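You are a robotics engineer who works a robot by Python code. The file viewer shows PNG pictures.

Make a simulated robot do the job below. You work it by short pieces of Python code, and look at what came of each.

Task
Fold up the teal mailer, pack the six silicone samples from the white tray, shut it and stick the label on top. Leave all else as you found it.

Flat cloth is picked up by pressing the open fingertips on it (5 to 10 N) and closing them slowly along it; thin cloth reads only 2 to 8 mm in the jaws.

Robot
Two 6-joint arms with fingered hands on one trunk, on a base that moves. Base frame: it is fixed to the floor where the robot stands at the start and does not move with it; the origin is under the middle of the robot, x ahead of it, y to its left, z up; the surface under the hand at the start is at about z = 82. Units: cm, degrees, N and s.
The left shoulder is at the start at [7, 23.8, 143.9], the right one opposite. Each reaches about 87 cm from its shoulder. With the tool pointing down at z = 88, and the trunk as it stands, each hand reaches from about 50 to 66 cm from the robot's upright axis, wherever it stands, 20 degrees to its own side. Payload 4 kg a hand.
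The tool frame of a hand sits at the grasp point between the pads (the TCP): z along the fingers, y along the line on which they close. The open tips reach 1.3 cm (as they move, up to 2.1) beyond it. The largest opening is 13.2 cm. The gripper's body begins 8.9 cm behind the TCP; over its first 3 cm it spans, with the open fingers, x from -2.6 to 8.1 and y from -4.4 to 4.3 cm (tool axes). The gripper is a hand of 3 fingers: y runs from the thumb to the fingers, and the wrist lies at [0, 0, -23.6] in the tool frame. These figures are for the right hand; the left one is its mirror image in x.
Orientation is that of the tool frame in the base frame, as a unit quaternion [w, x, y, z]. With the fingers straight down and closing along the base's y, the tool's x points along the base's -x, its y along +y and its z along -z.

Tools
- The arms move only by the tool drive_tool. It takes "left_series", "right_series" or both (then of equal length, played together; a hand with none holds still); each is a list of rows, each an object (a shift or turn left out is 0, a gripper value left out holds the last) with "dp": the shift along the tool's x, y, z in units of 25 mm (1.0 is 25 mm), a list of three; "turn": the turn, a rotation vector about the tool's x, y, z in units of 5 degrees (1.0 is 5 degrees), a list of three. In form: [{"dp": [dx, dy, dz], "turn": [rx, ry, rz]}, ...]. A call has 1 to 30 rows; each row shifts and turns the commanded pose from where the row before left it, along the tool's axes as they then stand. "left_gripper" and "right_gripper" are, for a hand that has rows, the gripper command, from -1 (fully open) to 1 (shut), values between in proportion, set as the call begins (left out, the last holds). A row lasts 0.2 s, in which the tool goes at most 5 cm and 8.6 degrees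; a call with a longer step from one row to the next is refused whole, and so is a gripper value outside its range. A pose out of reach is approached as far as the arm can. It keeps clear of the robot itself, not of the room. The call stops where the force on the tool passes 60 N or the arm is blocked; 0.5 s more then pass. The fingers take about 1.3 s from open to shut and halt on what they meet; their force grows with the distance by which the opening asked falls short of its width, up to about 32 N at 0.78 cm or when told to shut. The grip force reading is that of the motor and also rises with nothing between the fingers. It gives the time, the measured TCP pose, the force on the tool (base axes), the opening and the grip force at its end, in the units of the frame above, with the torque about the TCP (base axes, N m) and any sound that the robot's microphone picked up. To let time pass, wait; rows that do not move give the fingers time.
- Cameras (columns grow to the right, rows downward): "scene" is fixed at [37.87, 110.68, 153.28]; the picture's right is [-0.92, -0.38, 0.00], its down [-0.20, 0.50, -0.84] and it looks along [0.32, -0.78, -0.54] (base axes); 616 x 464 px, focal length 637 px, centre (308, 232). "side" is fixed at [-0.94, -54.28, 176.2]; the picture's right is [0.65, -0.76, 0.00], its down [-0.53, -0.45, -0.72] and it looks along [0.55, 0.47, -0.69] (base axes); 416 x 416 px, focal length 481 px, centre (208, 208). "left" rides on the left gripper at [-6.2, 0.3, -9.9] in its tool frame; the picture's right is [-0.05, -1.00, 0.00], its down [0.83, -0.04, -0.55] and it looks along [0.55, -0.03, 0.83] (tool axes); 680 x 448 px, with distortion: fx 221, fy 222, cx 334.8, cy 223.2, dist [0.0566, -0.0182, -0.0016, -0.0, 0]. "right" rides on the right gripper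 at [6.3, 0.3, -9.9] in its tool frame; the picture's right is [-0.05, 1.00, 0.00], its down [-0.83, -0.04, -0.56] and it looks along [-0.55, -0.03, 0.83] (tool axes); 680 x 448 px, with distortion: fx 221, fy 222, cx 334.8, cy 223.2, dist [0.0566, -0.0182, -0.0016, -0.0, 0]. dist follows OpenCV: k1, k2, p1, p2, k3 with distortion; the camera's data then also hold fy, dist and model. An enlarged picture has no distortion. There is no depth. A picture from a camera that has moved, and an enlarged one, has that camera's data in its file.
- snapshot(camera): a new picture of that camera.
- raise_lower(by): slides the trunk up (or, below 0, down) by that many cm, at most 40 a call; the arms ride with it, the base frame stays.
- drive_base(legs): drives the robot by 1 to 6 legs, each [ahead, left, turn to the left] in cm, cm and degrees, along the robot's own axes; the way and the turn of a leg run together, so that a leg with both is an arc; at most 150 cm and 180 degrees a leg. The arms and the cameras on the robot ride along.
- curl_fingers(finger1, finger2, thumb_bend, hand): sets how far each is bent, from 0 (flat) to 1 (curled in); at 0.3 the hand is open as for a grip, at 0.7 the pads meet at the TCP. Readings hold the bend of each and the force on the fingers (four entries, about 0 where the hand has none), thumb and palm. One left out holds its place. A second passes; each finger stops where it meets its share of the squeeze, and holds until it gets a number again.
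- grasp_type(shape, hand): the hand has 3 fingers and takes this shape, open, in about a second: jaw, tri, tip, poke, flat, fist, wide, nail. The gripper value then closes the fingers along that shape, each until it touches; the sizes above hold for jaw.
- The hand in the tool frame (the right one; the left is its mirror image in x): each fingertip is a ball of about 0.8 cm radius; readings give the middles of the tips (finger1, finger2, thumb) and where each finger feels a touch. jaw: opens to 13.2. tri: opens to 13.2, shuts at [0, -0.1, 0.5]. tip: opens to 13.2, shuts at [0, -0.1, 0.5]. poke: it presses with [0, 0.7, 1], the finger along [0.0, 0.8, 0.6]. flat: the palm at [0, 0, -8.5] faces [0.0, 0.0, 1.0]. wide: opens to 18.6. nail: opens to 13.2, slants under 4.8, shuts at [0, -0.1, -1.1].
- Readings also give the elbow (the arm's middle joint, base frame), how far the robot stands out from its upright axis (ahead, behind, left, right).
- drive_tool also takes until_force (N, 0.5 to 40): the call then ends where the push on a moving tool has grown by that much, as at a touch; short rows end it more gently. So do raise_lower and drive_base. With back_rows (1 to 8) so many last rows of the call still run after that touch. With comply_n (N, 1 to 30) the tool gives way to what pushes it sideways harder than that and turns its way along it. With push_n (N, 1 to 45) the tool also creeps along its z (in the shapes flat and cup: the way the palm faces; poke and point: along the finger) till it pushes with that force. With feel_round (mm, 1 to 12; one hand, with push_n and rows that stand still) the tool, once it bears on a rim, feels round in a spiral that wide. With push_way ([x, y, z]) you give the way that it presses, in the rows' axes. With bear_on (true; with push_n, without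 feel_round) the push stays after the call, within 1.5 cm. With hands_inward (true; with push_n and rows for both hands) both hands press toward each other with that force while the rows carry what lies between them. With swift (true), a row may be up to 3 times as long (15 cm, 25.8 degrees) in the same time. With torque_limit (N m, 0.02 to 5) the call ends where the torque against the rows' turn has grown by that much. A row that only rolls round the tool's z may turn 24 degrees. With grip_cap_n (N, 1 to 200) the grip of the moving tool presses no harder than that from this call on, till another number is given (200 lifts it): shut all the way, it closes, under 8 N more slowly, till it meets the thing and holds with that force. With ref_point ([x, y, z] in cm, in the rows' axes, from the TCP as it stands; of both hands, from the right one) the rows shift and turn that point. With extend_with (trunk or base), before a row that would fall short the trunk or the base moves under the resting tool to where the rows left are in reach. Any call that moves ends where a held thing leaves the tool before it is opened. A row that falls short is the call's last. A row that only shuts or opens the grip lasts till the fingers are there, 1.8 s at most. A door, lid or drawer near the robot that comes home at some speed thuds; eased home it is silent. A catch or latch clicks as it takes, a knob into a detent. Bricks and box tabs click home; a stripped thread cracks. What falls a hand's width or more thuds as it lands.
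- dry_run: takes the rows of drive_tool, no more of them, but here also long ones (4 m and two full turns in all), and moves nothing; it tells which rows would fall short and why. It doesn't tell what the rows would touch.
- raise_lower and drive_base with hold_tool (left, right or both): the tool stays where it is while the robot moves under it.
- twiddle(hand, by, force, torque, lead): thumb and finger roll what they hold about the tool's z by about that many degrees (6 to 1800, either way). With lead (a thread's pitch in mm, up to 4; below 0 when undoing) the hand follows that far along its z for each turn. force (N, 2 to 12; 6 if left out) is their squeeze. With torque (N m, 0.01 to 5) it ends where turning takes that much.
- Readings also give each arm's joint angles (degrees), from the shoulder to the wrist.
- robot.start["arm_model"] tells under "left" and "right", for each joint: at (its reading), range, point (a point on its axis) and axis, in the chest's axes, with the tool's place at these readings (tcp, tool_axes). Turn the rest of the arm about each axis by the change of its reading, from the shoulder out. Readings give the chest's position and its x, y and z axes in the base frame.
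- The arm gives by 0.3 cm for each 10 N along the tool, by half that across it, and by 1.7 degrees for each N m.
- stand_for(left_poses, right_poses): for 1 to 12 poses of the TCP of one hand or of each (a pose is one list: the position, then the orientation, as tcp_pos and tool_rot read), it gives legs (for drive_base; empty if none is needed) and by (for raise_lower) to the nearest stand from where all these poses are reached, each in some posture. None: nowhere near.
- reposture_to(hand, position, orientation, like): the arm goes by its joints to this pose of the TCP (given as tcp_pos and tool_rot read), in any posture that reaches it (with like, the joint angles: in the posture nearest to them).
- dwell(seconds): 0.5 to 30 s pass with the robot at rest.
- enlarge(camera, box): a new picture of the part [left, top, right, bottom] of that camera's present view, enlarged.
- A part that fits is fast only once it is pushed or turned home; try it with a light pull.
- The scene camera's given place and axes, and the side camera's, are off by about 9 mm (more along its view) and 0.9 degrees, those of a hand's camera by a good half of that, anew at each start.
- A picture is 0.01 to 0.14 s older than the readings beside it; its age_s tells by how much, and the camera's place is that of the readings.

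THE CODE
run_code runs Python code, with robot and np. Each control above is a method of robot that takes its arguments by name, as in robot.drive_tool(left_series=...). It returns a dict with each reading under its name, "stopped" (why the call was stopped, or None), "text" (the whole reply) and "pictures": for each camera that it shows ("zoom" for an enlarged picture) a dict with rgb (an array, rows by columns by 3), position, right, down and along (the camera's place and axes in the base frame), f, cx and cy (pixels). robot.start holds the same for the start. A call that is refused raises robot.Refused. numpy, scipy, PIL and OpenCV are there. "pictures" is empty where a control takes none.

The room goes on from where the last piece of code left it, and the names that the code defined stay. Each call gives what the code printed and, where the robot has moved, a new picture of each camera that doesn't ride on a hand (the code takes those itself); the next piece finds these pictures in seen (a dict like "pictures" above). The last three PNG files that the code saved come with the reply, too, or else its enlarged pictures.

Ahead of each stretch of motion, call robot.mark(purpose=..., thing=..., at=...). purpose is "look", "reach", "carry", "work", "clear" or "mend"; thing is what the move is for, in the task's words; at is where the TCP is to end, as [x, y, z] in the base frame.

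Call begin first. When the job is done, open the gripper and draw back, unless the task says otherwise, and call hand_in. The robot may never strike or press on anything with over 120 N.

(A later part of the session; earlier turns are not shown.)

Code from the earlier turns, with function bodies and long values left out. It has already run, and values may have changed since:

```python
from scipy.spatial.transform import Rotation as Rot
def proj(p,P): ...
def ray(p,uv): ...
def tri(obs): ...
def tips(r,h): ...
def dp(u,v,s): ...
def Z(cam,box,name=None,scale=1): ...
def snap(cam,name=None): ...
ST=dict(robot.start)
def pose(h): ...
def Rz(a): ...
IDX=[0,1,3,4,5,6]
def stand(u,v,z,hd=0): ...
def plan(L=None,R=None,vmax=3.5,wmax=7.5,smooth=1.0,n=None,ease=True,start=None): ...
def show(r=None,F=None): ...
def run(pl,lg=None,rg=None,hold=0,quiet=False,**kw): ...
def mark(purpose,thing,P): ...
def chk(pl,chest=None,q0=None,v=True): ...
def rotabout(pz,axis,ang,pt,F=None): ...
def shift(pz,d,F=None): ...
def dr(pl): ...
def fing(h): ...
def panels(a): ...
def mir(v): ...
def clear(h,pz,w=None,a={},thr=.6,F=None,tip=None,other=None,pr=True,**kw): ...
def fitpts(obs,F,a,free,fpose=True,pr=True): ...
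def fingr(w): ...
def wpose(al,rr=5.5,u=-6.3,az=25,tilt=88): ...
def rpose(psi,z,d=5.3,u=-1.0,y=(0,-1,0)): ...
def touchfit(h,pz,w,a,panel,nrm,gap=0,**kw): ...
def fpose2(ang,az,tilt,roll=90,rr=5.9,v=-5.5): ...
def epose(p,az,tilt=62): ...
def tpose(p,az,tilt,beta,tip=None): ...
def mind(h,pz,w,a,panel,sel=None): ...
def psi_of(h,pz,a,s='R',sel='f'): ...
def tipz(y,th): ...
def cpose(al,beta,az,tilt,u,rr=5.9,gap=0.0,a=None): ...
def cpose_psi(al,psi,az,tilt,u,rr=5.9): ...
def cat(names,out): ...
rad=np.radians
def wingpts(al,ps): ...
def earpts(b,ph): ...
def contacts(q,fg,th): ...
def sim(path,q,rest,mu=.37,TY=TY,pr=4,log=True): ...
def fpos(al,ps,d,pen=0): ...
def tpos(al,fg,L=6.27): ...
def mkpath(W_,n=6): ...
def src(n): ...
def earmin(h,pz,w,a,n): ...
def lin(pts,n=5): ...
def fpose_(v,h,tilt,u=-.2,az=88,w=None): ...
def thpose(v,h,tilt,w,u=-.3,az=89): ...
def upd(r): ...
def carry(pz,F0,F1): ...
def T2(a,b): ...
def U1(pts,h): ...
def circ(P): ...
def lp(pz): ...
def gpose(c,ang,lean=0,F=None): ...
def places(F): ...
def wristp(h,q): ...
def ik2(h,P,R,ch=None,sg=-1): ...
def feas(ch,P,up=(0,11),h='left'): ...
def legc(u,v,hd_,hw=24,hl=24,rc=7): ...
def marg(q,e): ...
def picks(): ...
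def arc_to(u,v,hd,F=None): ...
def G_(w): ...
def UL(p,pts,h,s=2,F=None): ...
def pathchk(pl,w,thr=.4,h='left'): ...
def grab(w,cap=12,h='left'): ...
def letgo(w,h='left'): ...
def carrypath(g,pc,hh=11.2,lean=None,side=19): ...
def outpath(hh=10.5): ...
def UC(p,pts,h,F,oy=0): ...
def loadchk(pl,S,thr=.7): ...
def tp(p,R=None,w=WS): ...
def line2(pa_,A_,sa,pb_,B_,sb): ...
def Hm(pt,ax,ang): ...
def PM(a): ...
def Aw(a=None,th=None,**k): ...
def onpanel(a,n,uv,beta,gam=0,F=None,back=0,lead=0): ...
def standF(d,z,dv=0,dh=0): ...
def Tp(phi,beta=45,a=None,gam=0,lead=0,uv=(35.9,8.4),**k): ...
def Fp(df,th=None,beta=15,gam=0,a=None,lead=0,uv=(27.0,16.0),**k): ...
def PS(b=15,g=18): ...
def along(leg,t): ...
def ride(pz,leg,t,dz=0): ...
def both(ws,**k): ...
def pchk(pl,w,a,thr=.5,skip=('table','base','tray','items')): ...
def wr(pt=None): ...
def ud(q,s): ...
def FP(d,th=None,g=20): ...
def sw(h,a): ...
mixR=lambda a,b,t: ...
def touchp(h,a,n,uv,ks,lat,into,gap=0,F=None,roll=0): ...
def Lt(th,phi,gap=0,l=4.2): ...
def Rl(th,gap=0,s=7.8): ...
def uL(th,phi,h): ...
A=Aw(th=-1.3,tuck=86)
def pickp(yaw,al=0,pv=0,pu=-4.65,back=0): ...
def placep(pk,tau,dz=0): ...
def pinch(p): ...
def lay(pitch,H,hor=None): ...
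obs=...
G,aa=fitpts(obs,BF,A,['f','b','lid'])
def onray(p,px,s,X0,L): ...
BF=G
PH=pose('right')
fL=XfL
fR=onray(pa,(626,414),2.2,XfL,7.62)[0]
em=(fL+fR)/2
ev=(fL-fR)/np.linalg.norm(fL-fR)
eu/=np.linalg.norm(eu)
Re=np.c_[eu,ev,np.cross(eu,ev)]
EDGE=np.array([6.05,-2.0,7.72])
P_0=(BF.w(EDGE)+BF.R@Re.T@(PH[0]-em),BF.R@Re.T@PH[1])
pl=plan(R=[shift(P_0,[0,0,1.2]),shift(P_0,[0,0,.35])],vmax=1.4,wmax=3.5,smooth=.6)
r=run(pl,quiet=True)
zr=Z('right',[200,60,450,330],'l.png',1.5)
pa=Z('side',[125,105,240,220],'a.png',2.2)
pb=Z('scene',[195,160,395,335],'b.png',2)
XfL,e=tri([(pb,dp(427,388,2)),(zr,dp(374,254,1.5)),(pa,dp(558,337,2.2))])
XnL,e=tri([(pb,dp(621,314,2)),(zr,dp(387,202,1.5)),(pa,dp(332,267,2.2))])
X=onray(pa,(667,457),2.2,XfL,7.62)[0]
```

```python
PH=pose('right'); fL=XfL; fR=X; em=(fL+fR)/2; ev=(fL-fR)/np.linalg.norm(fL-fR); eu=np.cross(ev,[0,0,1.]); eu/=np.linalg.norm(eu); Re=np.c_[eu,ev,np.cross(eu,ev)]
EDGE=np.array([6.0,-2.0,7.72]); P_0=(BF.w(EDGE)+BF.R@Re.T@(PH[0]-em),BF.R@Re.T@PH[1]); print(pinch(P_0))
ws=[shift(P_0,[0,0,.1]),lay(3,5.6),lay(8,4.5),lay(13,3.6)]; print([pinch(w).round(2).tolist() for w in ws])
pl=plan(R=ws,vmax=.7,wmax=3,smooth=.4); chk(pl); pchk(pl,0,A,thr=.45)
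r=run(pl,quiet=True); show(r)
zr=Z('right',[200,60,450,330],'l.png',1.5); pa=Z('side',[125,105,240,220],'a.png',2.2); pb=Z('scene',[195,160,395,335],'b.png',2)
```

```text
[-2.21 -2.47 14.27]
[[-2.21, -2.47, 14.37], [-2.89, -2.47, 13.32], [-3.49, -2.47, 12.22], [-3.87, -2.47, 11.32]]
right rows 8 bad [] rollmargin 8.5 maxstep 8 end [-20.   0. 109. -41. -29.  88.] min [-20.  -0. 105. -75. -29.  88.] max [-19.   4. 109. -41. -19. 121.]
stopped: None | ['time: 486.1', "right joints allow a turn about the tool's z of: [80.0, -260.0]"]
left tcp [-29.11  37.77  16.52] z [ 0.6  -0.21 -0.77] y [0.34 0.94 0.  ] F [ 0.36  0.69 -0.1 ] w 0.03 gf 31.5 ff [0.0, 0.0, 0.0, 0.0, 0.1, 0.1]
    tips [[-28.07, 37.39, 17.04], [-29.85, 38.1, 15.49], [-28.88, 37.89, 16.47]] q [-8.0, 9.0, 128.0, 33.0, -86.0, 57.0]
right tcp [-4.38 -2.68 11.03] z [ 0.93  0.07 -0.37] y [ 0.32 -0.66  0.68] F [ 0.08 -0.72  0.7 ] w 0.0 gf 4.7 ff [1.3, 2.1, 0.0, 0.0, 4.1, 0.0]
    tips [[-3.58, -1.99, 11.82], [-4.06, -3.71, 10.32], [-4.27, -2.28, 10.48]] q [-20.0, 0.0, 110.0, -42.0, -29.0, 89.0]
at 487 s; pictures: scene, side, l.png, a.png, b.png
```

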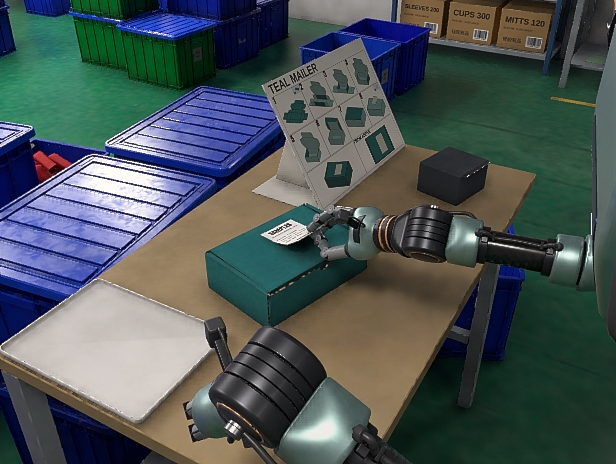

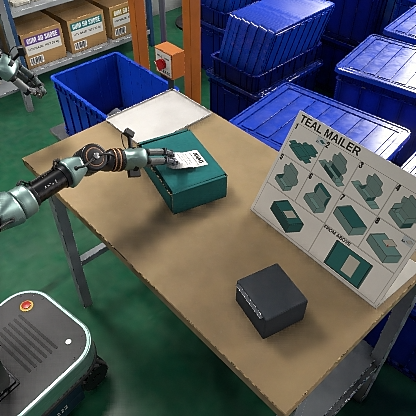

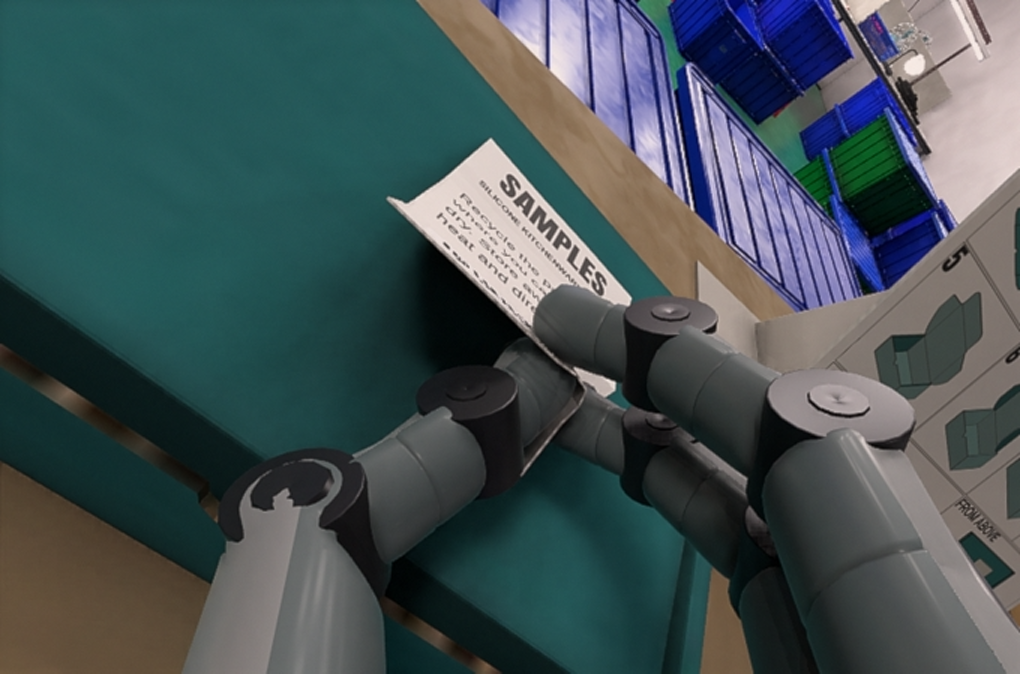

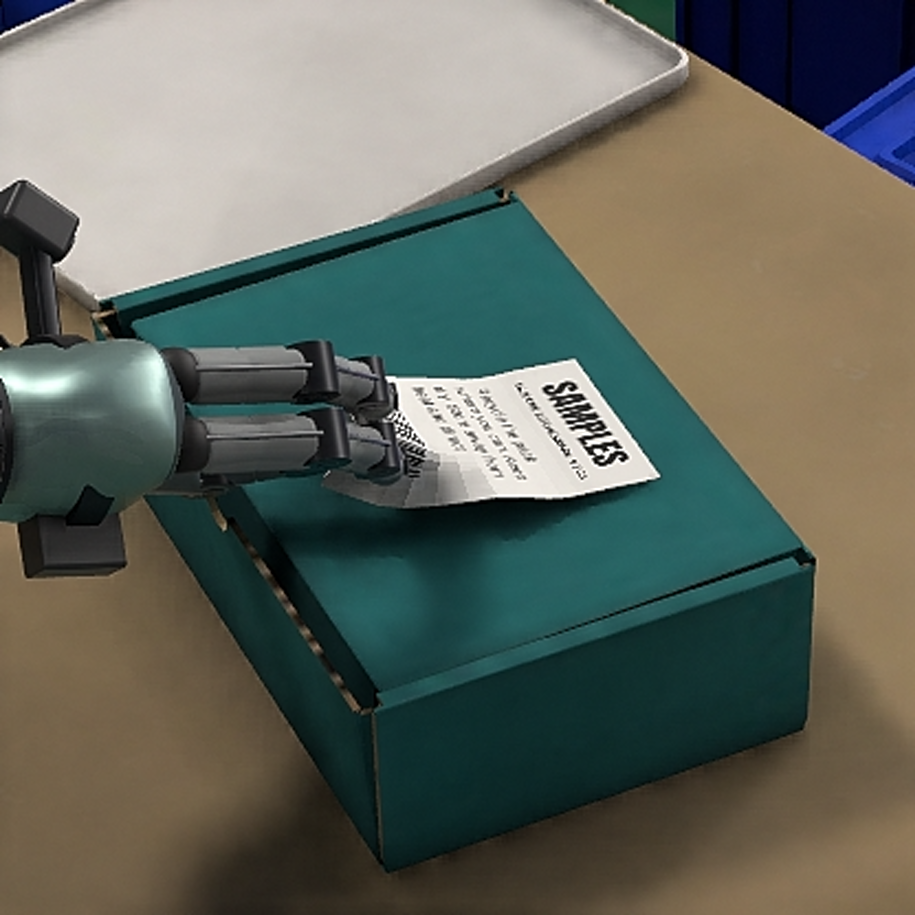

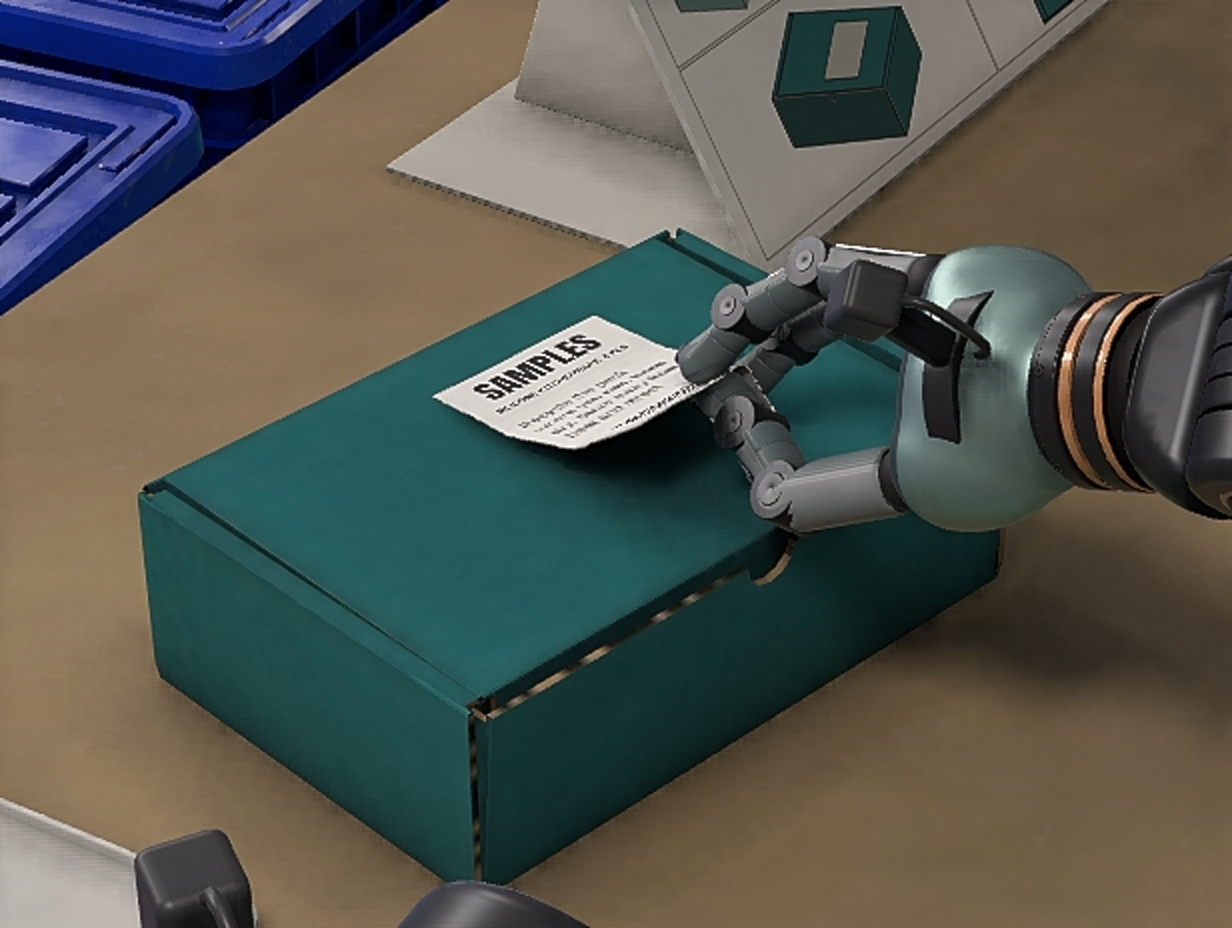

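```python
XfL,e=tri([(pb,dp(432,396,2)),(zr,dp(491,138,1.5)),(pa,dp(576,359,2.2))]); print('farL',BF.l(XfL).round(2),np.round(e,1).tolist())
XfR,e=tri([(pb,dp(596,316,2)),(pa,dp(662,478,2.2))]); print('farR',BF.l(XfR).round(2),np.round(e,1).tolist())
print('near-right corner',[BF.l(X).round(2) for X in [tri([(zr,dp(523,474,1.5)),(pa,dp(324,482,2.2))])[0]]])
print(ST['right_bend'])
for w in(.8,1.2,1.6,2): print(w,clear('right',pose('right'),w,A,thr=1.2,pr=False))
```

```text
farL [6.1  1.57 7.63] [[0.5, -0.9], [-1.5, -0.1], [0.2, 0.1]]
farR [ 5.76 -6.02  7.71] [[0.5, 0.3], [0.2, -0.3]]
near-right corner [array([-5.94, -3.37,  9.93])]
[0.72, 0.72, 0.71]
0.8 {'f': ('th2', 0.9)}
1.2 {'f': ('th2', 0.9)}
1.6 {'f': ('th2', 0.8)}
2 {'f': ('th2', 0.8), 'tuck': ('th2', 1.2)}
at 487 s; pictures: none, as the robot has not moved
```

```python
Pr=pose('right'); out=shift(Pr,[-4,0,.6])
mark('clear','label',out[0])
r=upd(robot.drive_tool(right_series=[{'dp':[0,0,0]}],right_gripper=G_(1.8)))
pb0=Z('scene',[195,160,395,335],'c.png',1.4)
pl=plan(R=[shift(Pr,[-2,0,0]),out],vmax=1.6,smooth=.4); chk(pl); pchk(pl,1.8,A,thr=.45)
r=run(pl,quiet=True); show(r)
pa=Z('side',[125,105,240,220],'a.png',2.2); pb=Z('scene',[195,160,395,335],'b.png',2)
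```

```text
right rows 4 bad [] rollmargin 2.3 maxstep 2 end [-27.  -5. 115. -46. -26.  87.] min [-27.  -5. 110. -46. -28.  87.] max [-21.  -1. 115. -43. -26.  89.]
stopped: None | ['time: 490.3', "right joints allow a turn about the tool's z of: [80.0, -260.0]"]
left tcp [-29.11  37.76  16.51] z [ 0.6  -0.21 -0.77] y [0.34 0.94 0.  ] F [-0.64 -0.81 -1.  ] w 0.03 gf 31.9 ff [0.0, 0.0, 0.0, 0.0, 0.0, 0.1]
    tips [[-28.07, 37.39, 17.03], [-29.85, 38.09, 15.48], [-28.88, 37.88, 16.46]] q [-8.0, 9.0, 128.0, 33.0, -86.0, 57.0]
right tcp [-8.39 -2.69 11.63] z [ 0.93  0.07 -0.37] y [ 0.32 -0.65  0.69] F [ 0.39 -0.16  0.7 ] w 2.15 gf 0.1 ff [0.0, 0.0, 0.0, 0.0, 0.8, 0.0]
    tips [[-7.14, -2.86, 13.33], [-7.63, -4.66, 11.85], [-8.66, -1.4, 10.15]] q [-27.0, -5.0, 115.0, -45.0, -26.0, 87.0]
at 491 s; pictures: scene, side, c.png, a.png, b.png
```

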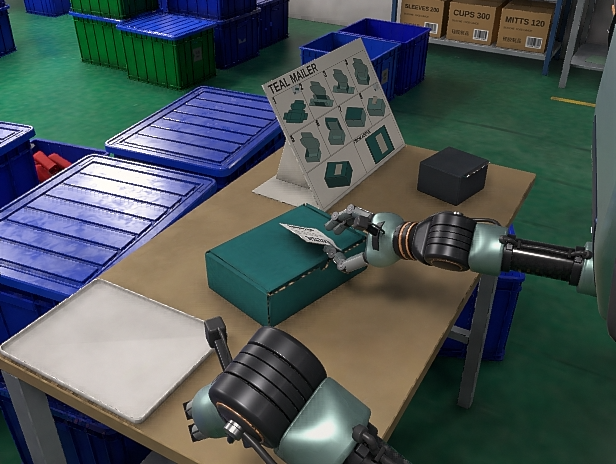

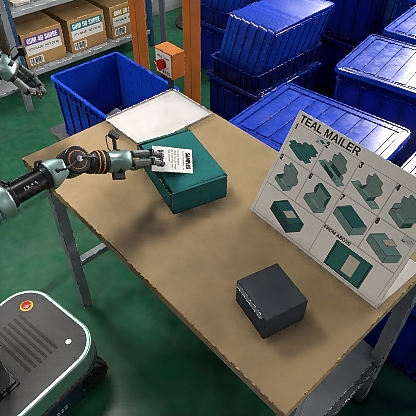

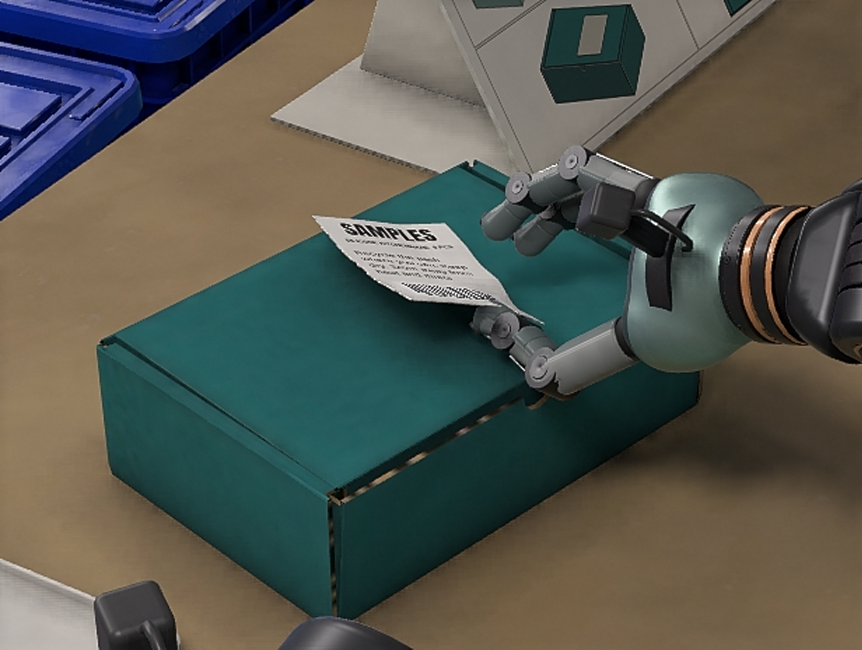

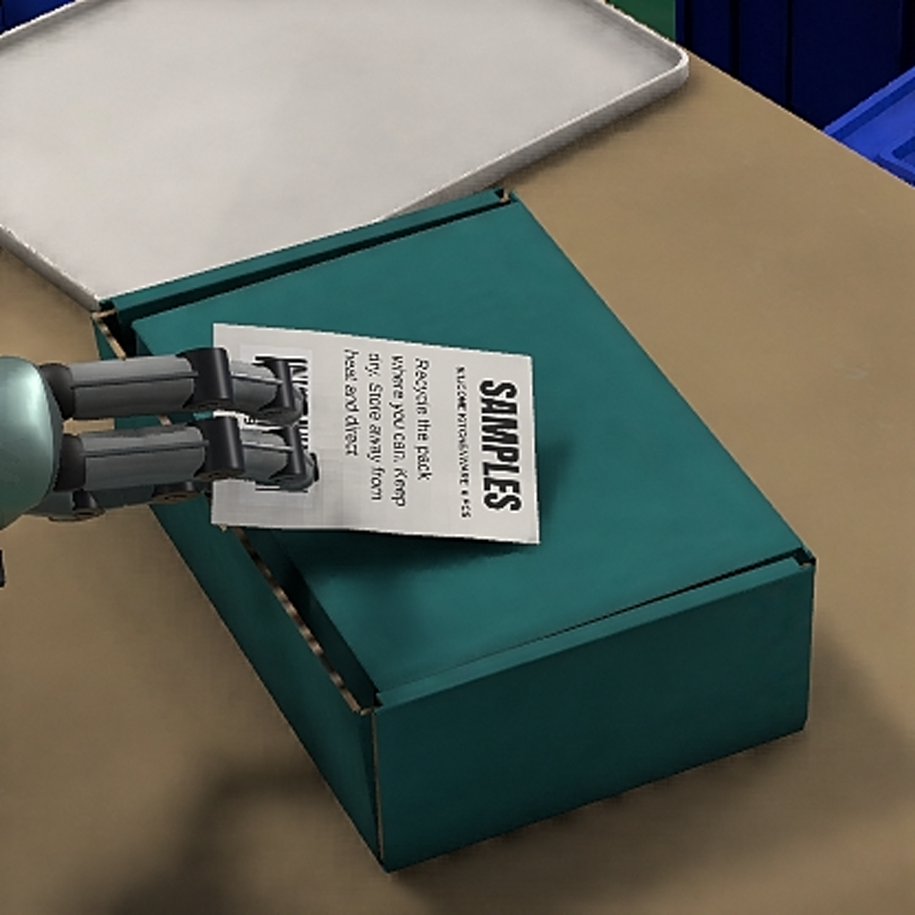

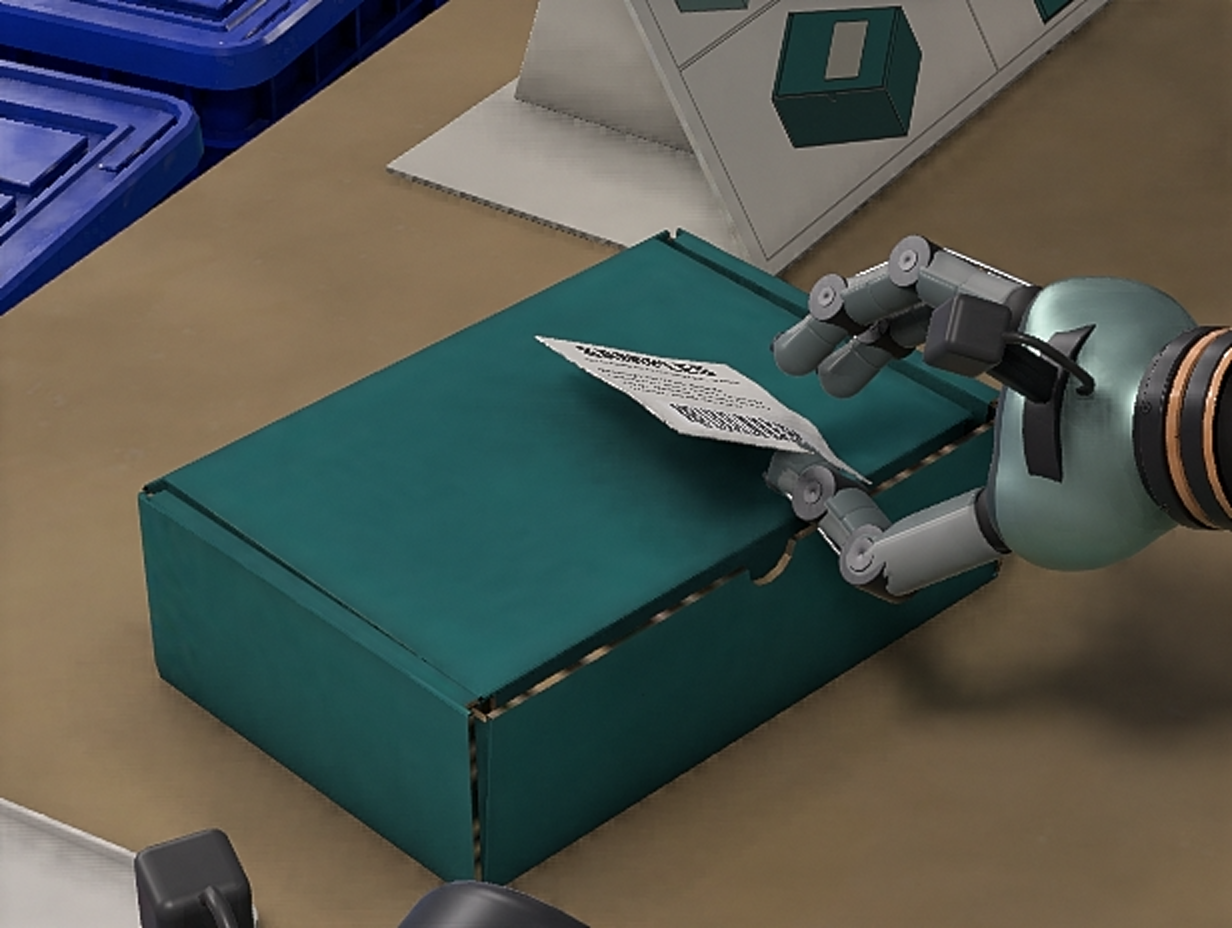

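```python
CN={}
for n,a,b in[('nL',(214,322),(679,433)),('fL',(531,355),(535,337)),('fR',(539,543),(722,363)),('nR',(211,524),(872,484))]:
    X,e=tri([(pa,dp(*a,2.2)),(pb,dp(*b,2))]); CN[n]=X; print(n,BF.l(X).round(2),np.round(e,1).tolist(),(pose('right')[1].T@(X-pose('right')[0])).round(2))
print([round(float(np.linalg.norm(CN[a]-CN[b])),2) for a,b in(('nL','fL'),('fL','fR'),('fR','nR'),('nR','nL'))])
fing('right'); zr=Z('right',[200,60,450,330],'l.png',1.5)
```

```text
nL [-7.33  2.83 12.95] [[-0.3, 0.3], [-0.2, -0.4]] [ 5.2  -2.37  0.87]
fL [ 3.2  -0.66 10.32] [[-0.2, 0.2], [-0.0, -0.2]] [ 2.95  1.45 11.38]
fR [ 0.4  -7.13  7.59] [[0.5, -0.7], [0.8, 0.7]] [-4.17  2.92  9.35]
nR [-10.2   -3.26   9.47] [[0.0, -0.0], [0.2, 0.0]] [-2.14 -1.68 -0.92]
[11.4, 7.55, 11.44, 7.58]
right bend [0.65, 0.65, 0.63] tips [[1.18, 1.68, 0.53], [-1.2, 1.68, 0.5], [-0.01, -1.95, 0.38]] touch [None, None, [-0.02, -1.3, -0.04]] T [-0.01 -0.02  0.  ]
at 493 s; pictures: l.png
```

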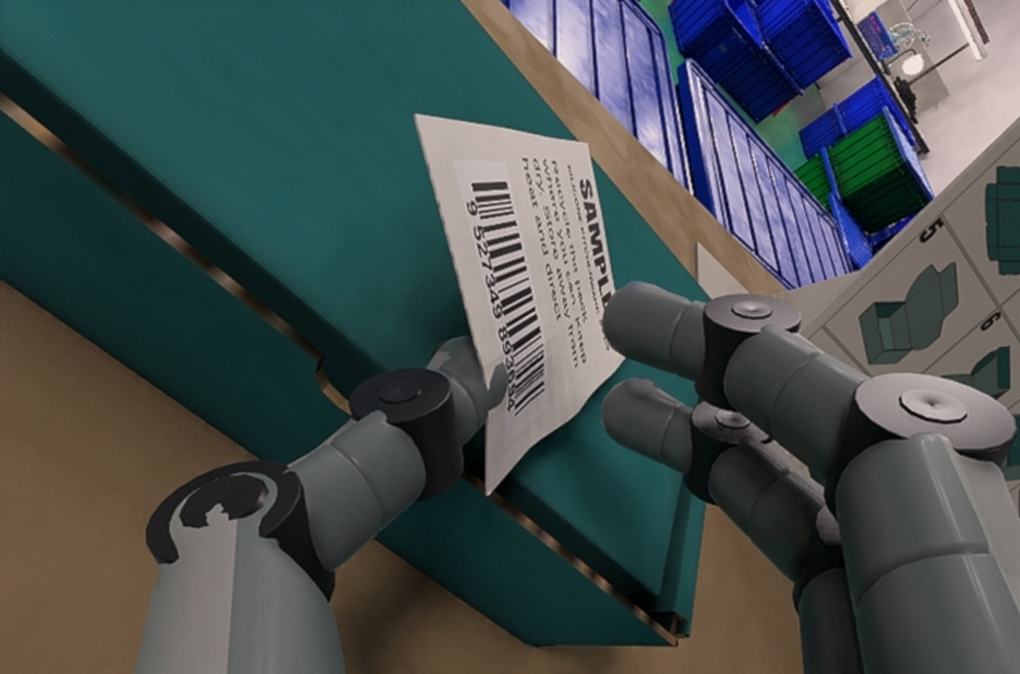

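```python
def labframe(CN):
    em=(CN['fL']+CN['fR'])/2; ev=(CN['fL']-CN['fR'])+(CN['nL']-CN['nR']); eu=(CN['fL']-CN['nL'])+(CN['fR']-CN['nR']); eu/=np.linalg.norm(eu); ev-=eu*(ev@eu); ev/=np.linalg.norm(ev); return em,np.c_[eu,ev,np.cross(eu,ev)]
PH=pose('right'); em,Re=labframe(CN)
def lay2(tau,dz=0):
    p=(BF.w(EDGE)+BF.R@Re.T@(PH[0]-em),BF.R@Re.T@PH[1]); return shift(rotabout(p,[0,1,0],tau,EDGE),[0,0,dz])
for tau in(8,11,14,17,20):
    p=lay2(tau); print(tau,BF.l(p[0]).round(1),(BF.R.T@p[1][:,2]).round(2),'wrist',BF.l(p[0]-23.6*p[1][:,2]).round(),clear('right',p,2.1,A,thr=1.5,pr=False))
def Lp(u,v,gap=0,into=.45,ks=-.2,roll=0): return touchp('left',A,'lid',(15.75+8.38-u,v),ks,np.sqrt(1-into**2-ks**2),into,gap+.06,roll=roll)
p=Lp(3,-1); print(BF.l(p[0]),BF.l(p[0]-23.6*p[1][:,2]),clear('left',p,0,A,thr=2.5,pr=False,other=(lay2(13),2.1)))
res=[]
for u in(-44,-47,-50):
  for v in(14,17,20,23):
    for hd in(-20,-16,-12,-8,-4):
      for z in(136,141):
        lc=legc(u,v,hd,23,23.5,8)
        if lc<3.5: continue
        ch=stand(u,v,z,hd); mr=min(marg(*ik2('right',*p,ch)) for p in(lay2(13),shift(lay2(13),[-4,-2,2])))
        if mr<1.5: continue
        for ks in(0,.15,.3):
            ml=min(marg(*ik2('left',*p,ch)) for p in(Lp(3,-1,ks=ks),Lp(3,-1,3,ks=ks)))
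            res.append((round(float(min(mr,ml)),1),u,v,hd,z,ks,round(float(mr),1),round(float(ml),1),round(float(lc),1)))
print(*sorted(res)[::-1][:14],sep='\n')
```

```text
8 [-4.  -3.7 10.7] [ 0.86  0.25 -0.45] wrist [-24. -10.  21.] {'f': ('th2', -0.2), 'lid': ('th2', 0.5), 'tuck': ('th2', 0.4)}
11 [-3.9 -3.7 11.2] [ 0.83  0.25 -0.49] wrist [-23. -10.  23.] {'f': ('th2', 0.5), 'lid': ('th2', 1.2), 'tuck': ('th2', 1.1)}
14 [-3.7 -3.7 11.7] [ 0.8   0.25 -0.54] wrist [-23. -10.  24.] {'f': ('th2', 1.3)}
17 [-3.5 -3.7 12.2] [ 0.78  0.25 -0.58] wrist [-22. -10.  26.] {}
20 [-3.2 -3.7 12.7] [ 0.74  0.25 -0.62] wrist [-21. -10.  27.] {}
[ 2.13 -0.91  9.69] [ 6.54 19.63 20.44] {'b': ('f22', 2.1), 'lid': ('f2tip', 0.1), 'dfL': ('sbox', 2.1), 'wL': ('sbox', 2.3), 'rL': ('sbox', 2.2), 'iL': ('sbox', 2.2)}
(-57.4, -47, 23, -4, 141, 0.3, 2.5, -57.4, 5.3)
(-58.9, -50, 23, -4, 141, 0, 2.7, -58.9, 8.2)
(-59.6, -50, 23, -4, 141, 0.3, 2.7, -59.6, 8.2)
(-60.0, -47, 23, -4, 141, 0.15, 2.5, -60.0, 5.3)
(-60.7, -50, 23, -4, 141, 0.15, 2.7, -60.7, 8.2)
(-61.2, -47, 23, -4, 141, 0, 2.5, -61.2, 5.3)
at 493 s; pictures: none, as the robot has not moved
```

```python
TT=np.array([0,-1.3,-.04]); Lt_=PH[1].T@Re; Tl=Re.T@(PH[0]+PH[1]@TT-em); print('T in label frame',Tl.round(2))
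def minrot(n):
    a=np.cross(n,[0,0,1.]); s=np.linalg.norm(a); return Rot.from_rotvec(a/s*np.arctan2(s,n[2])).as_matrix(),np.arctan2(s,n[2])
def lidh(u): return 7.62+.1-(8.38-u)*np.tan(rad(1.65))
def Rp(p,H,dyaw=0,d=(0,0)):
    z=np.array([np.cos(rad(p)),0,-np.sin(rad(p))]); y=np.array([np.sin(rad(p)),0,np.cos(rad(p))]); R=np.c_[np.cross(y,z),y,z]
    Lw=R@Lt_; Q,tau=minrot(Lw[:,2]); e=Q@Lw[:,0]; R=Rz(-np.degrees(np.arctan2(e[1],e[0]))+dyaw)@R; n=(R@Lt_)[:,2]; f=np.r_[n[:2]/np.linalg.norm(n[:2]),0]
    s=max(H*H/21,.3*tau*H*.92); c=np.array([EDGE[0]+Tl[0]+d[0],EDGE[1]+Tl[1]+d[1],0])+f*s; c[2]=lidh(c[0])+H
    return BF.w(c)-BF.R@R@TT,BF.R@R
FY=4.9
for p,H in((35,3.2),(55,3.1),(75,3.1),(96,3.1),(96,2.2)):
    pz=Rp(p,H); q,e=ik2('right',*pz); ft=BF.l(pz[0]+np.array([[1.2,FY,.55],[-1.2,FY,.55],[0,-1.95,.38]])@pz[1].T)
    print(p,H,round(marg(q,e),1),q[IDX].round(),'y',(BF.R.T@pz[1][:,1]).round(2),ft.round(2).tolist(),clear('right',pz,None,A,thr=1.0,pr=False,yt=1.95,yf=FY))
Pr=pose('right'); pl=plan(R=[(shift(Pr,[2.2,-.5,1.0])[0],mixR(Pr[1],Rp(38,3.5)[1],.5)),Rp(38,3.6),Rp(55,3.2),Rp(75,3.1),Rp(96,3.1)],vmax=1.5,wmax=6,smooth=.8); chk(pl); dr(pl)
for i,pz in enumerate(pl['right']):
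    o=clear('right',pz,None,A,thr=.6,pr=False,yt=1.95,yf=FY)
    if o: print(i,o)
```

```text
T in label frame [-10.87  -1.57   0.33]
35 3.2 13.3 [-16.   8. 115. -13. -48.  25.] y [0.57 0.09 0.82] [[-0.77, -1.36, 15.29], [-0.38, -3.72, 15.29], [-4.59, -3.2, 9.77]] {}
55 3.1 14.5 [ -3.  11. 113.  -1. -77.  21.] y [0.81 0.1  0.57] [[0.85, -1.46, 13.53], [1.14, -3.84, 13.53], [-4.67, -3.34, 9.74]] {}
75 3.1 14.5 [ 12.  13. 101.   8. -98.  21.] y [0.96 0.07 0.26] [[1.95, -1.63, 11.5], [2.14, -4.02, 11.5], [-4.6, -3.32, 9.89]] {}
96 3.1 1.4 [  27.   14.   79.   15. -112.   22.] y [ 0.99  0.02 -0.1 ] [[2.32, -1.99, 9.24], [2.36, -4.39, 9.24], [-4.45, -3.3, 10.12]] {'lid': ('f2tip', 0.9)}
96 2.2 2.5 [  26.   13.   79.   15. -111.   21.] y [ 0.99  0.02 -0.1 ] [[2.0, -2.07, 8.33], [2.04, -4.47, 8.33], [-4.77, -3.38, 9.21]] {'lid': ('f2tip', -0.0)}
right rows 19 bad [] rollmargin 3.5 maxstep 10 end [  27.   14.   79.   15. -112.   22.] min [ -26.   -4.   79.  -42. -112.   21.] max [ 27.  14. 119.  15. -28.  82.]
dry {}
at 495 s; pictures: scene, side
```

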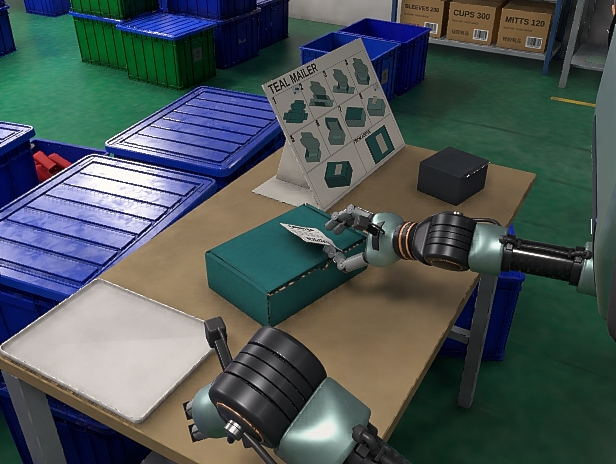

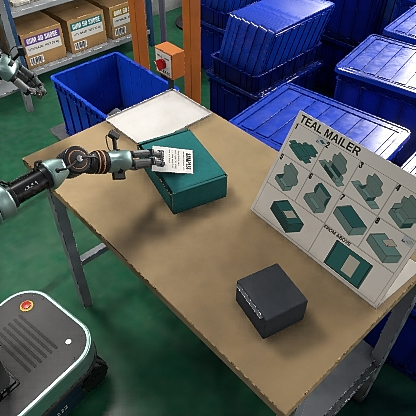

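```python
mark('mend','label',Rp(93,1.9)[0])
r=upd(robot.curl_fingers(hand='right',finger1=.465,finger2=.465)); fing('right')
Pr=pose('right'); pl=plan(R=[(shift(Pr,[2.2,-.5,1.0])[0],mixR(Pr[1],Rp(38,3.5)[1],.5)),Rp(40,3.7),Rp(58,3.1)],vmax=1.4,wmax=5.5,smooth=.8)
r=run(pl,quiet=True); print(r['stopped']); fing('right')
zr=snap('right','l.png'); pa=Z('side',[125,105,240,220],'a.png',2.2); pb=Z('scene',[195,160,395,335],'b.png',2)
```

```text
right bend [0.57, 0.57, 0.63] tips [[1.17, 2.85, 0.74], [-1.19, 2.88, 0.7], [-0.01, -1.95, 0.38]] touch [None, None, [0.0, -1.2, 0.02]] T [-0.01 -0.03 -0.03]
None
right bend [0.46, 0.46, 0.63] tips [[1.12, 4.66, 0.57], [-1.24, 4.72, 0.64], [-0.01, -1.95, 0.38]] touch [None, None, [0.02, -1.13, 0.03]] T [0.02 0.01 0.01]
at 501 s; pictures: scene, side, l.png, a.png, b.png
```

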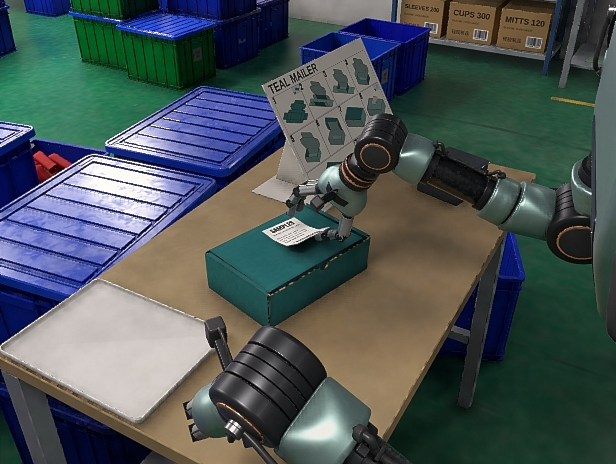

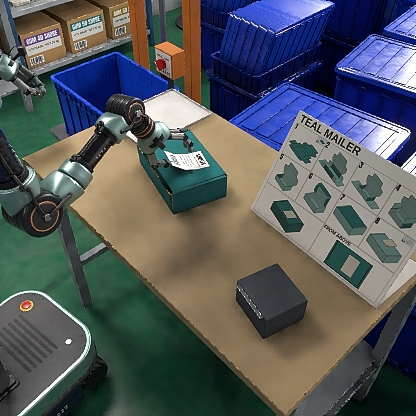

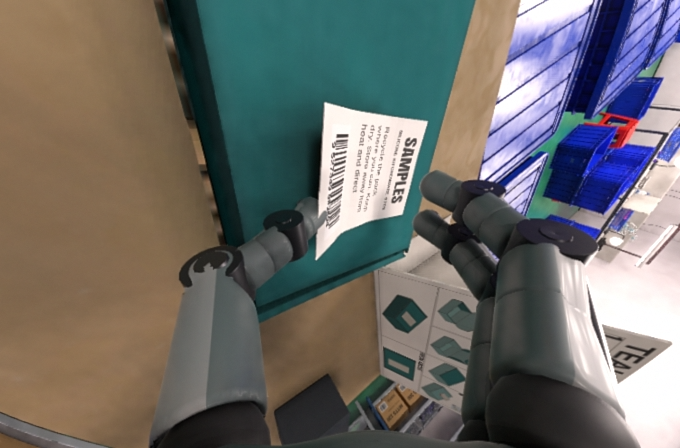

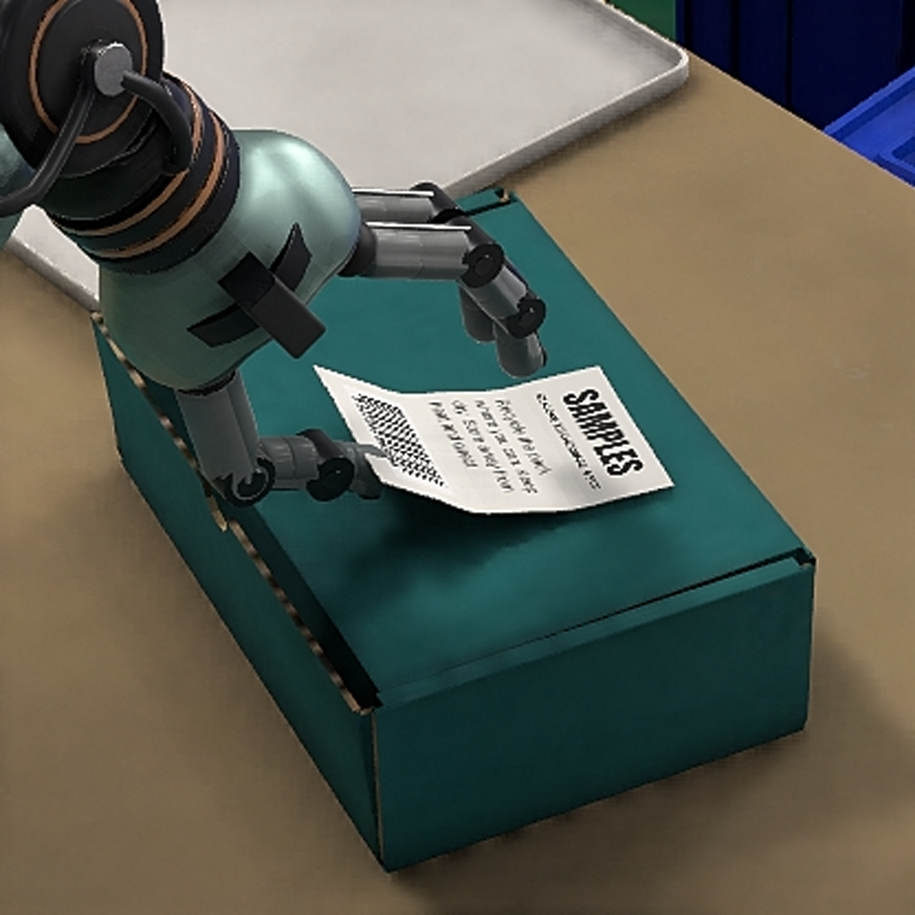

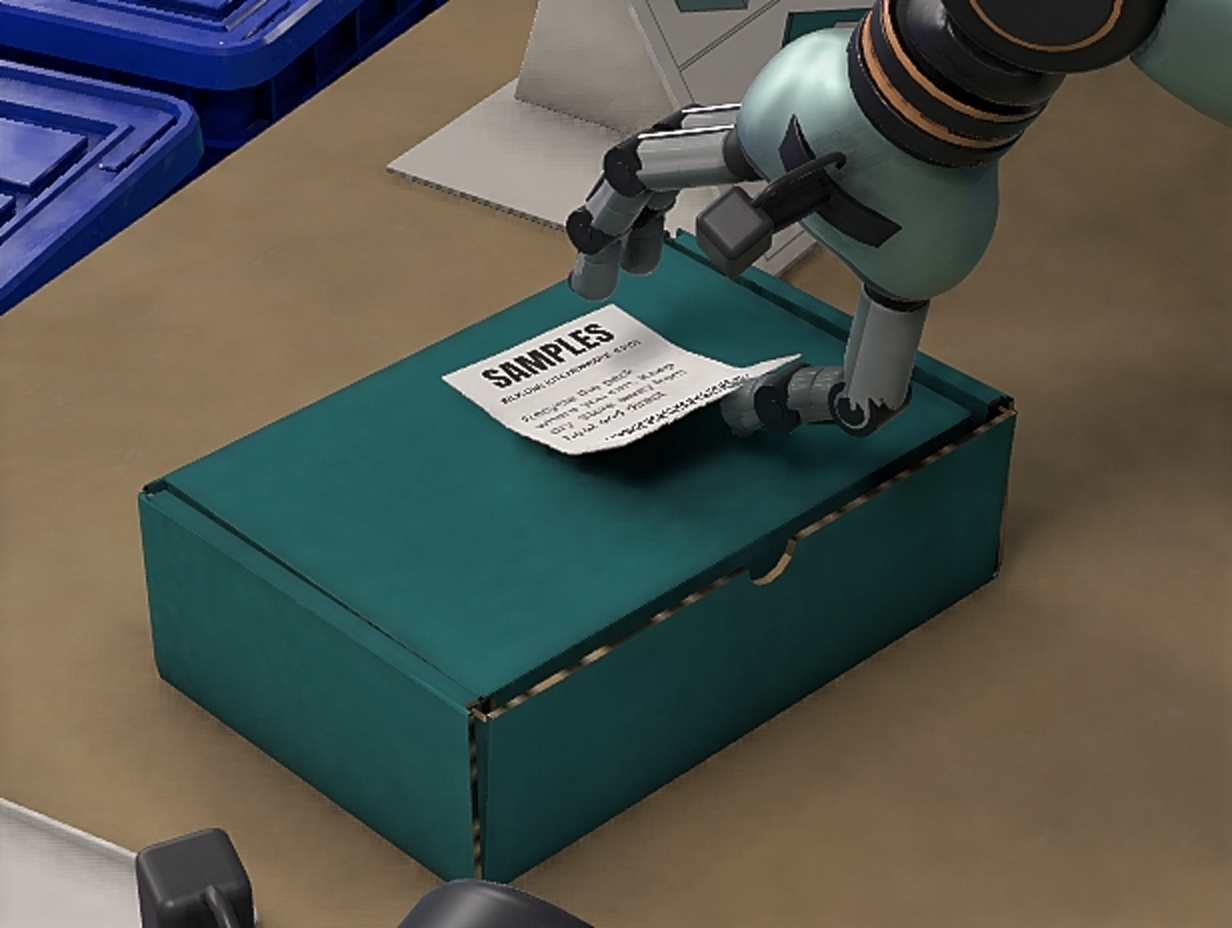

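```python
def farE(aL,bL,aR,bR):
    L,e1=tri([(pa,dp(*aL,2.2)),(pb,dp(*bL,2))]); R,e2=tri([(pa,dp(*aR,2.2)),(pb,dp(*bR,2))]); L,R=BF.l(L),BF.l(R); d=L-R
    print('fL',L.round(2),'fR',R.round(2),'mid',((L+R)/2).round(2),'yaw',round(-np.degrees(np.arctan2(d[0],d[1])),1),np.round(e1,1).tolist(),np.round(e2,1).tolist()); return L,R
L_,R_=farE((597,365),(441,377),(675,486),(613,303))
```

```text
fL [6.54 0.77 7.77] fR [ 5.8  -6.88  7.91] mid [ 6.17 -3.05  7.84] yaw -5.5 [[0.0, -0.1], [0.3, 0.1]] [[-0.1, 0.1], [0.1, -0.1]]
at 501 s; pictures: none, as the robot has not moved
```

```python
FY=4.7
pl=plan(R=[Rp(75,2.9,5,(-.1,0)),Rp(93,2.5,6.5,(-.15,0))],vmax=1.2,wmax=5.5,smooth=.8); chk(pl); dr(pl)
print(clear('right',pl['right'][-1],None,A,thr=1.5,pr=False,yt=1.95,yf=FY))
r=run(pl,quiet=True); print(r['stopped']); fing('right'); print(BF.l(tips(ST,'right')).round(2).tolist(),ST['right_joint angles'])
zr=snap('right','l.png'); pa=Z('side',[125,105,240,220],'a.png',2.2); pb=Z('scene',[195,160,395,335],'b.png',2)
```

```text
right rows 8 bad [] rollmargin 21.5 maxstep 6 end [  24.   13.   83.   13. -110.   15.] min [   1.   12.   83.    2. -110.   15.] max [ 24.  13. 111.  13. -83.  21.]
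dry {}
{'lid': ('f2tip', 0.6)}
None
right bend [0.46, 0.46, 0.63] tips [[1.12, 4.66, 0.57], [-1.24, 4.72, 0.64], [-0.01, -1.95, 0.38]] touch [None, None, [-0.24, -1.72, -0.6]] T [-0.02  0.04  0.  ]
[[1.44, -1.34, 9.04], [1.83, -3.67, 8.96], [-4.92, -3.4, 9.6]] [23.5, 13.6, 0.0, 83.9, 14.4, -110.6, 15.3]
at 505 s; pictures: scene, side, l.png, a.png, b.png
```

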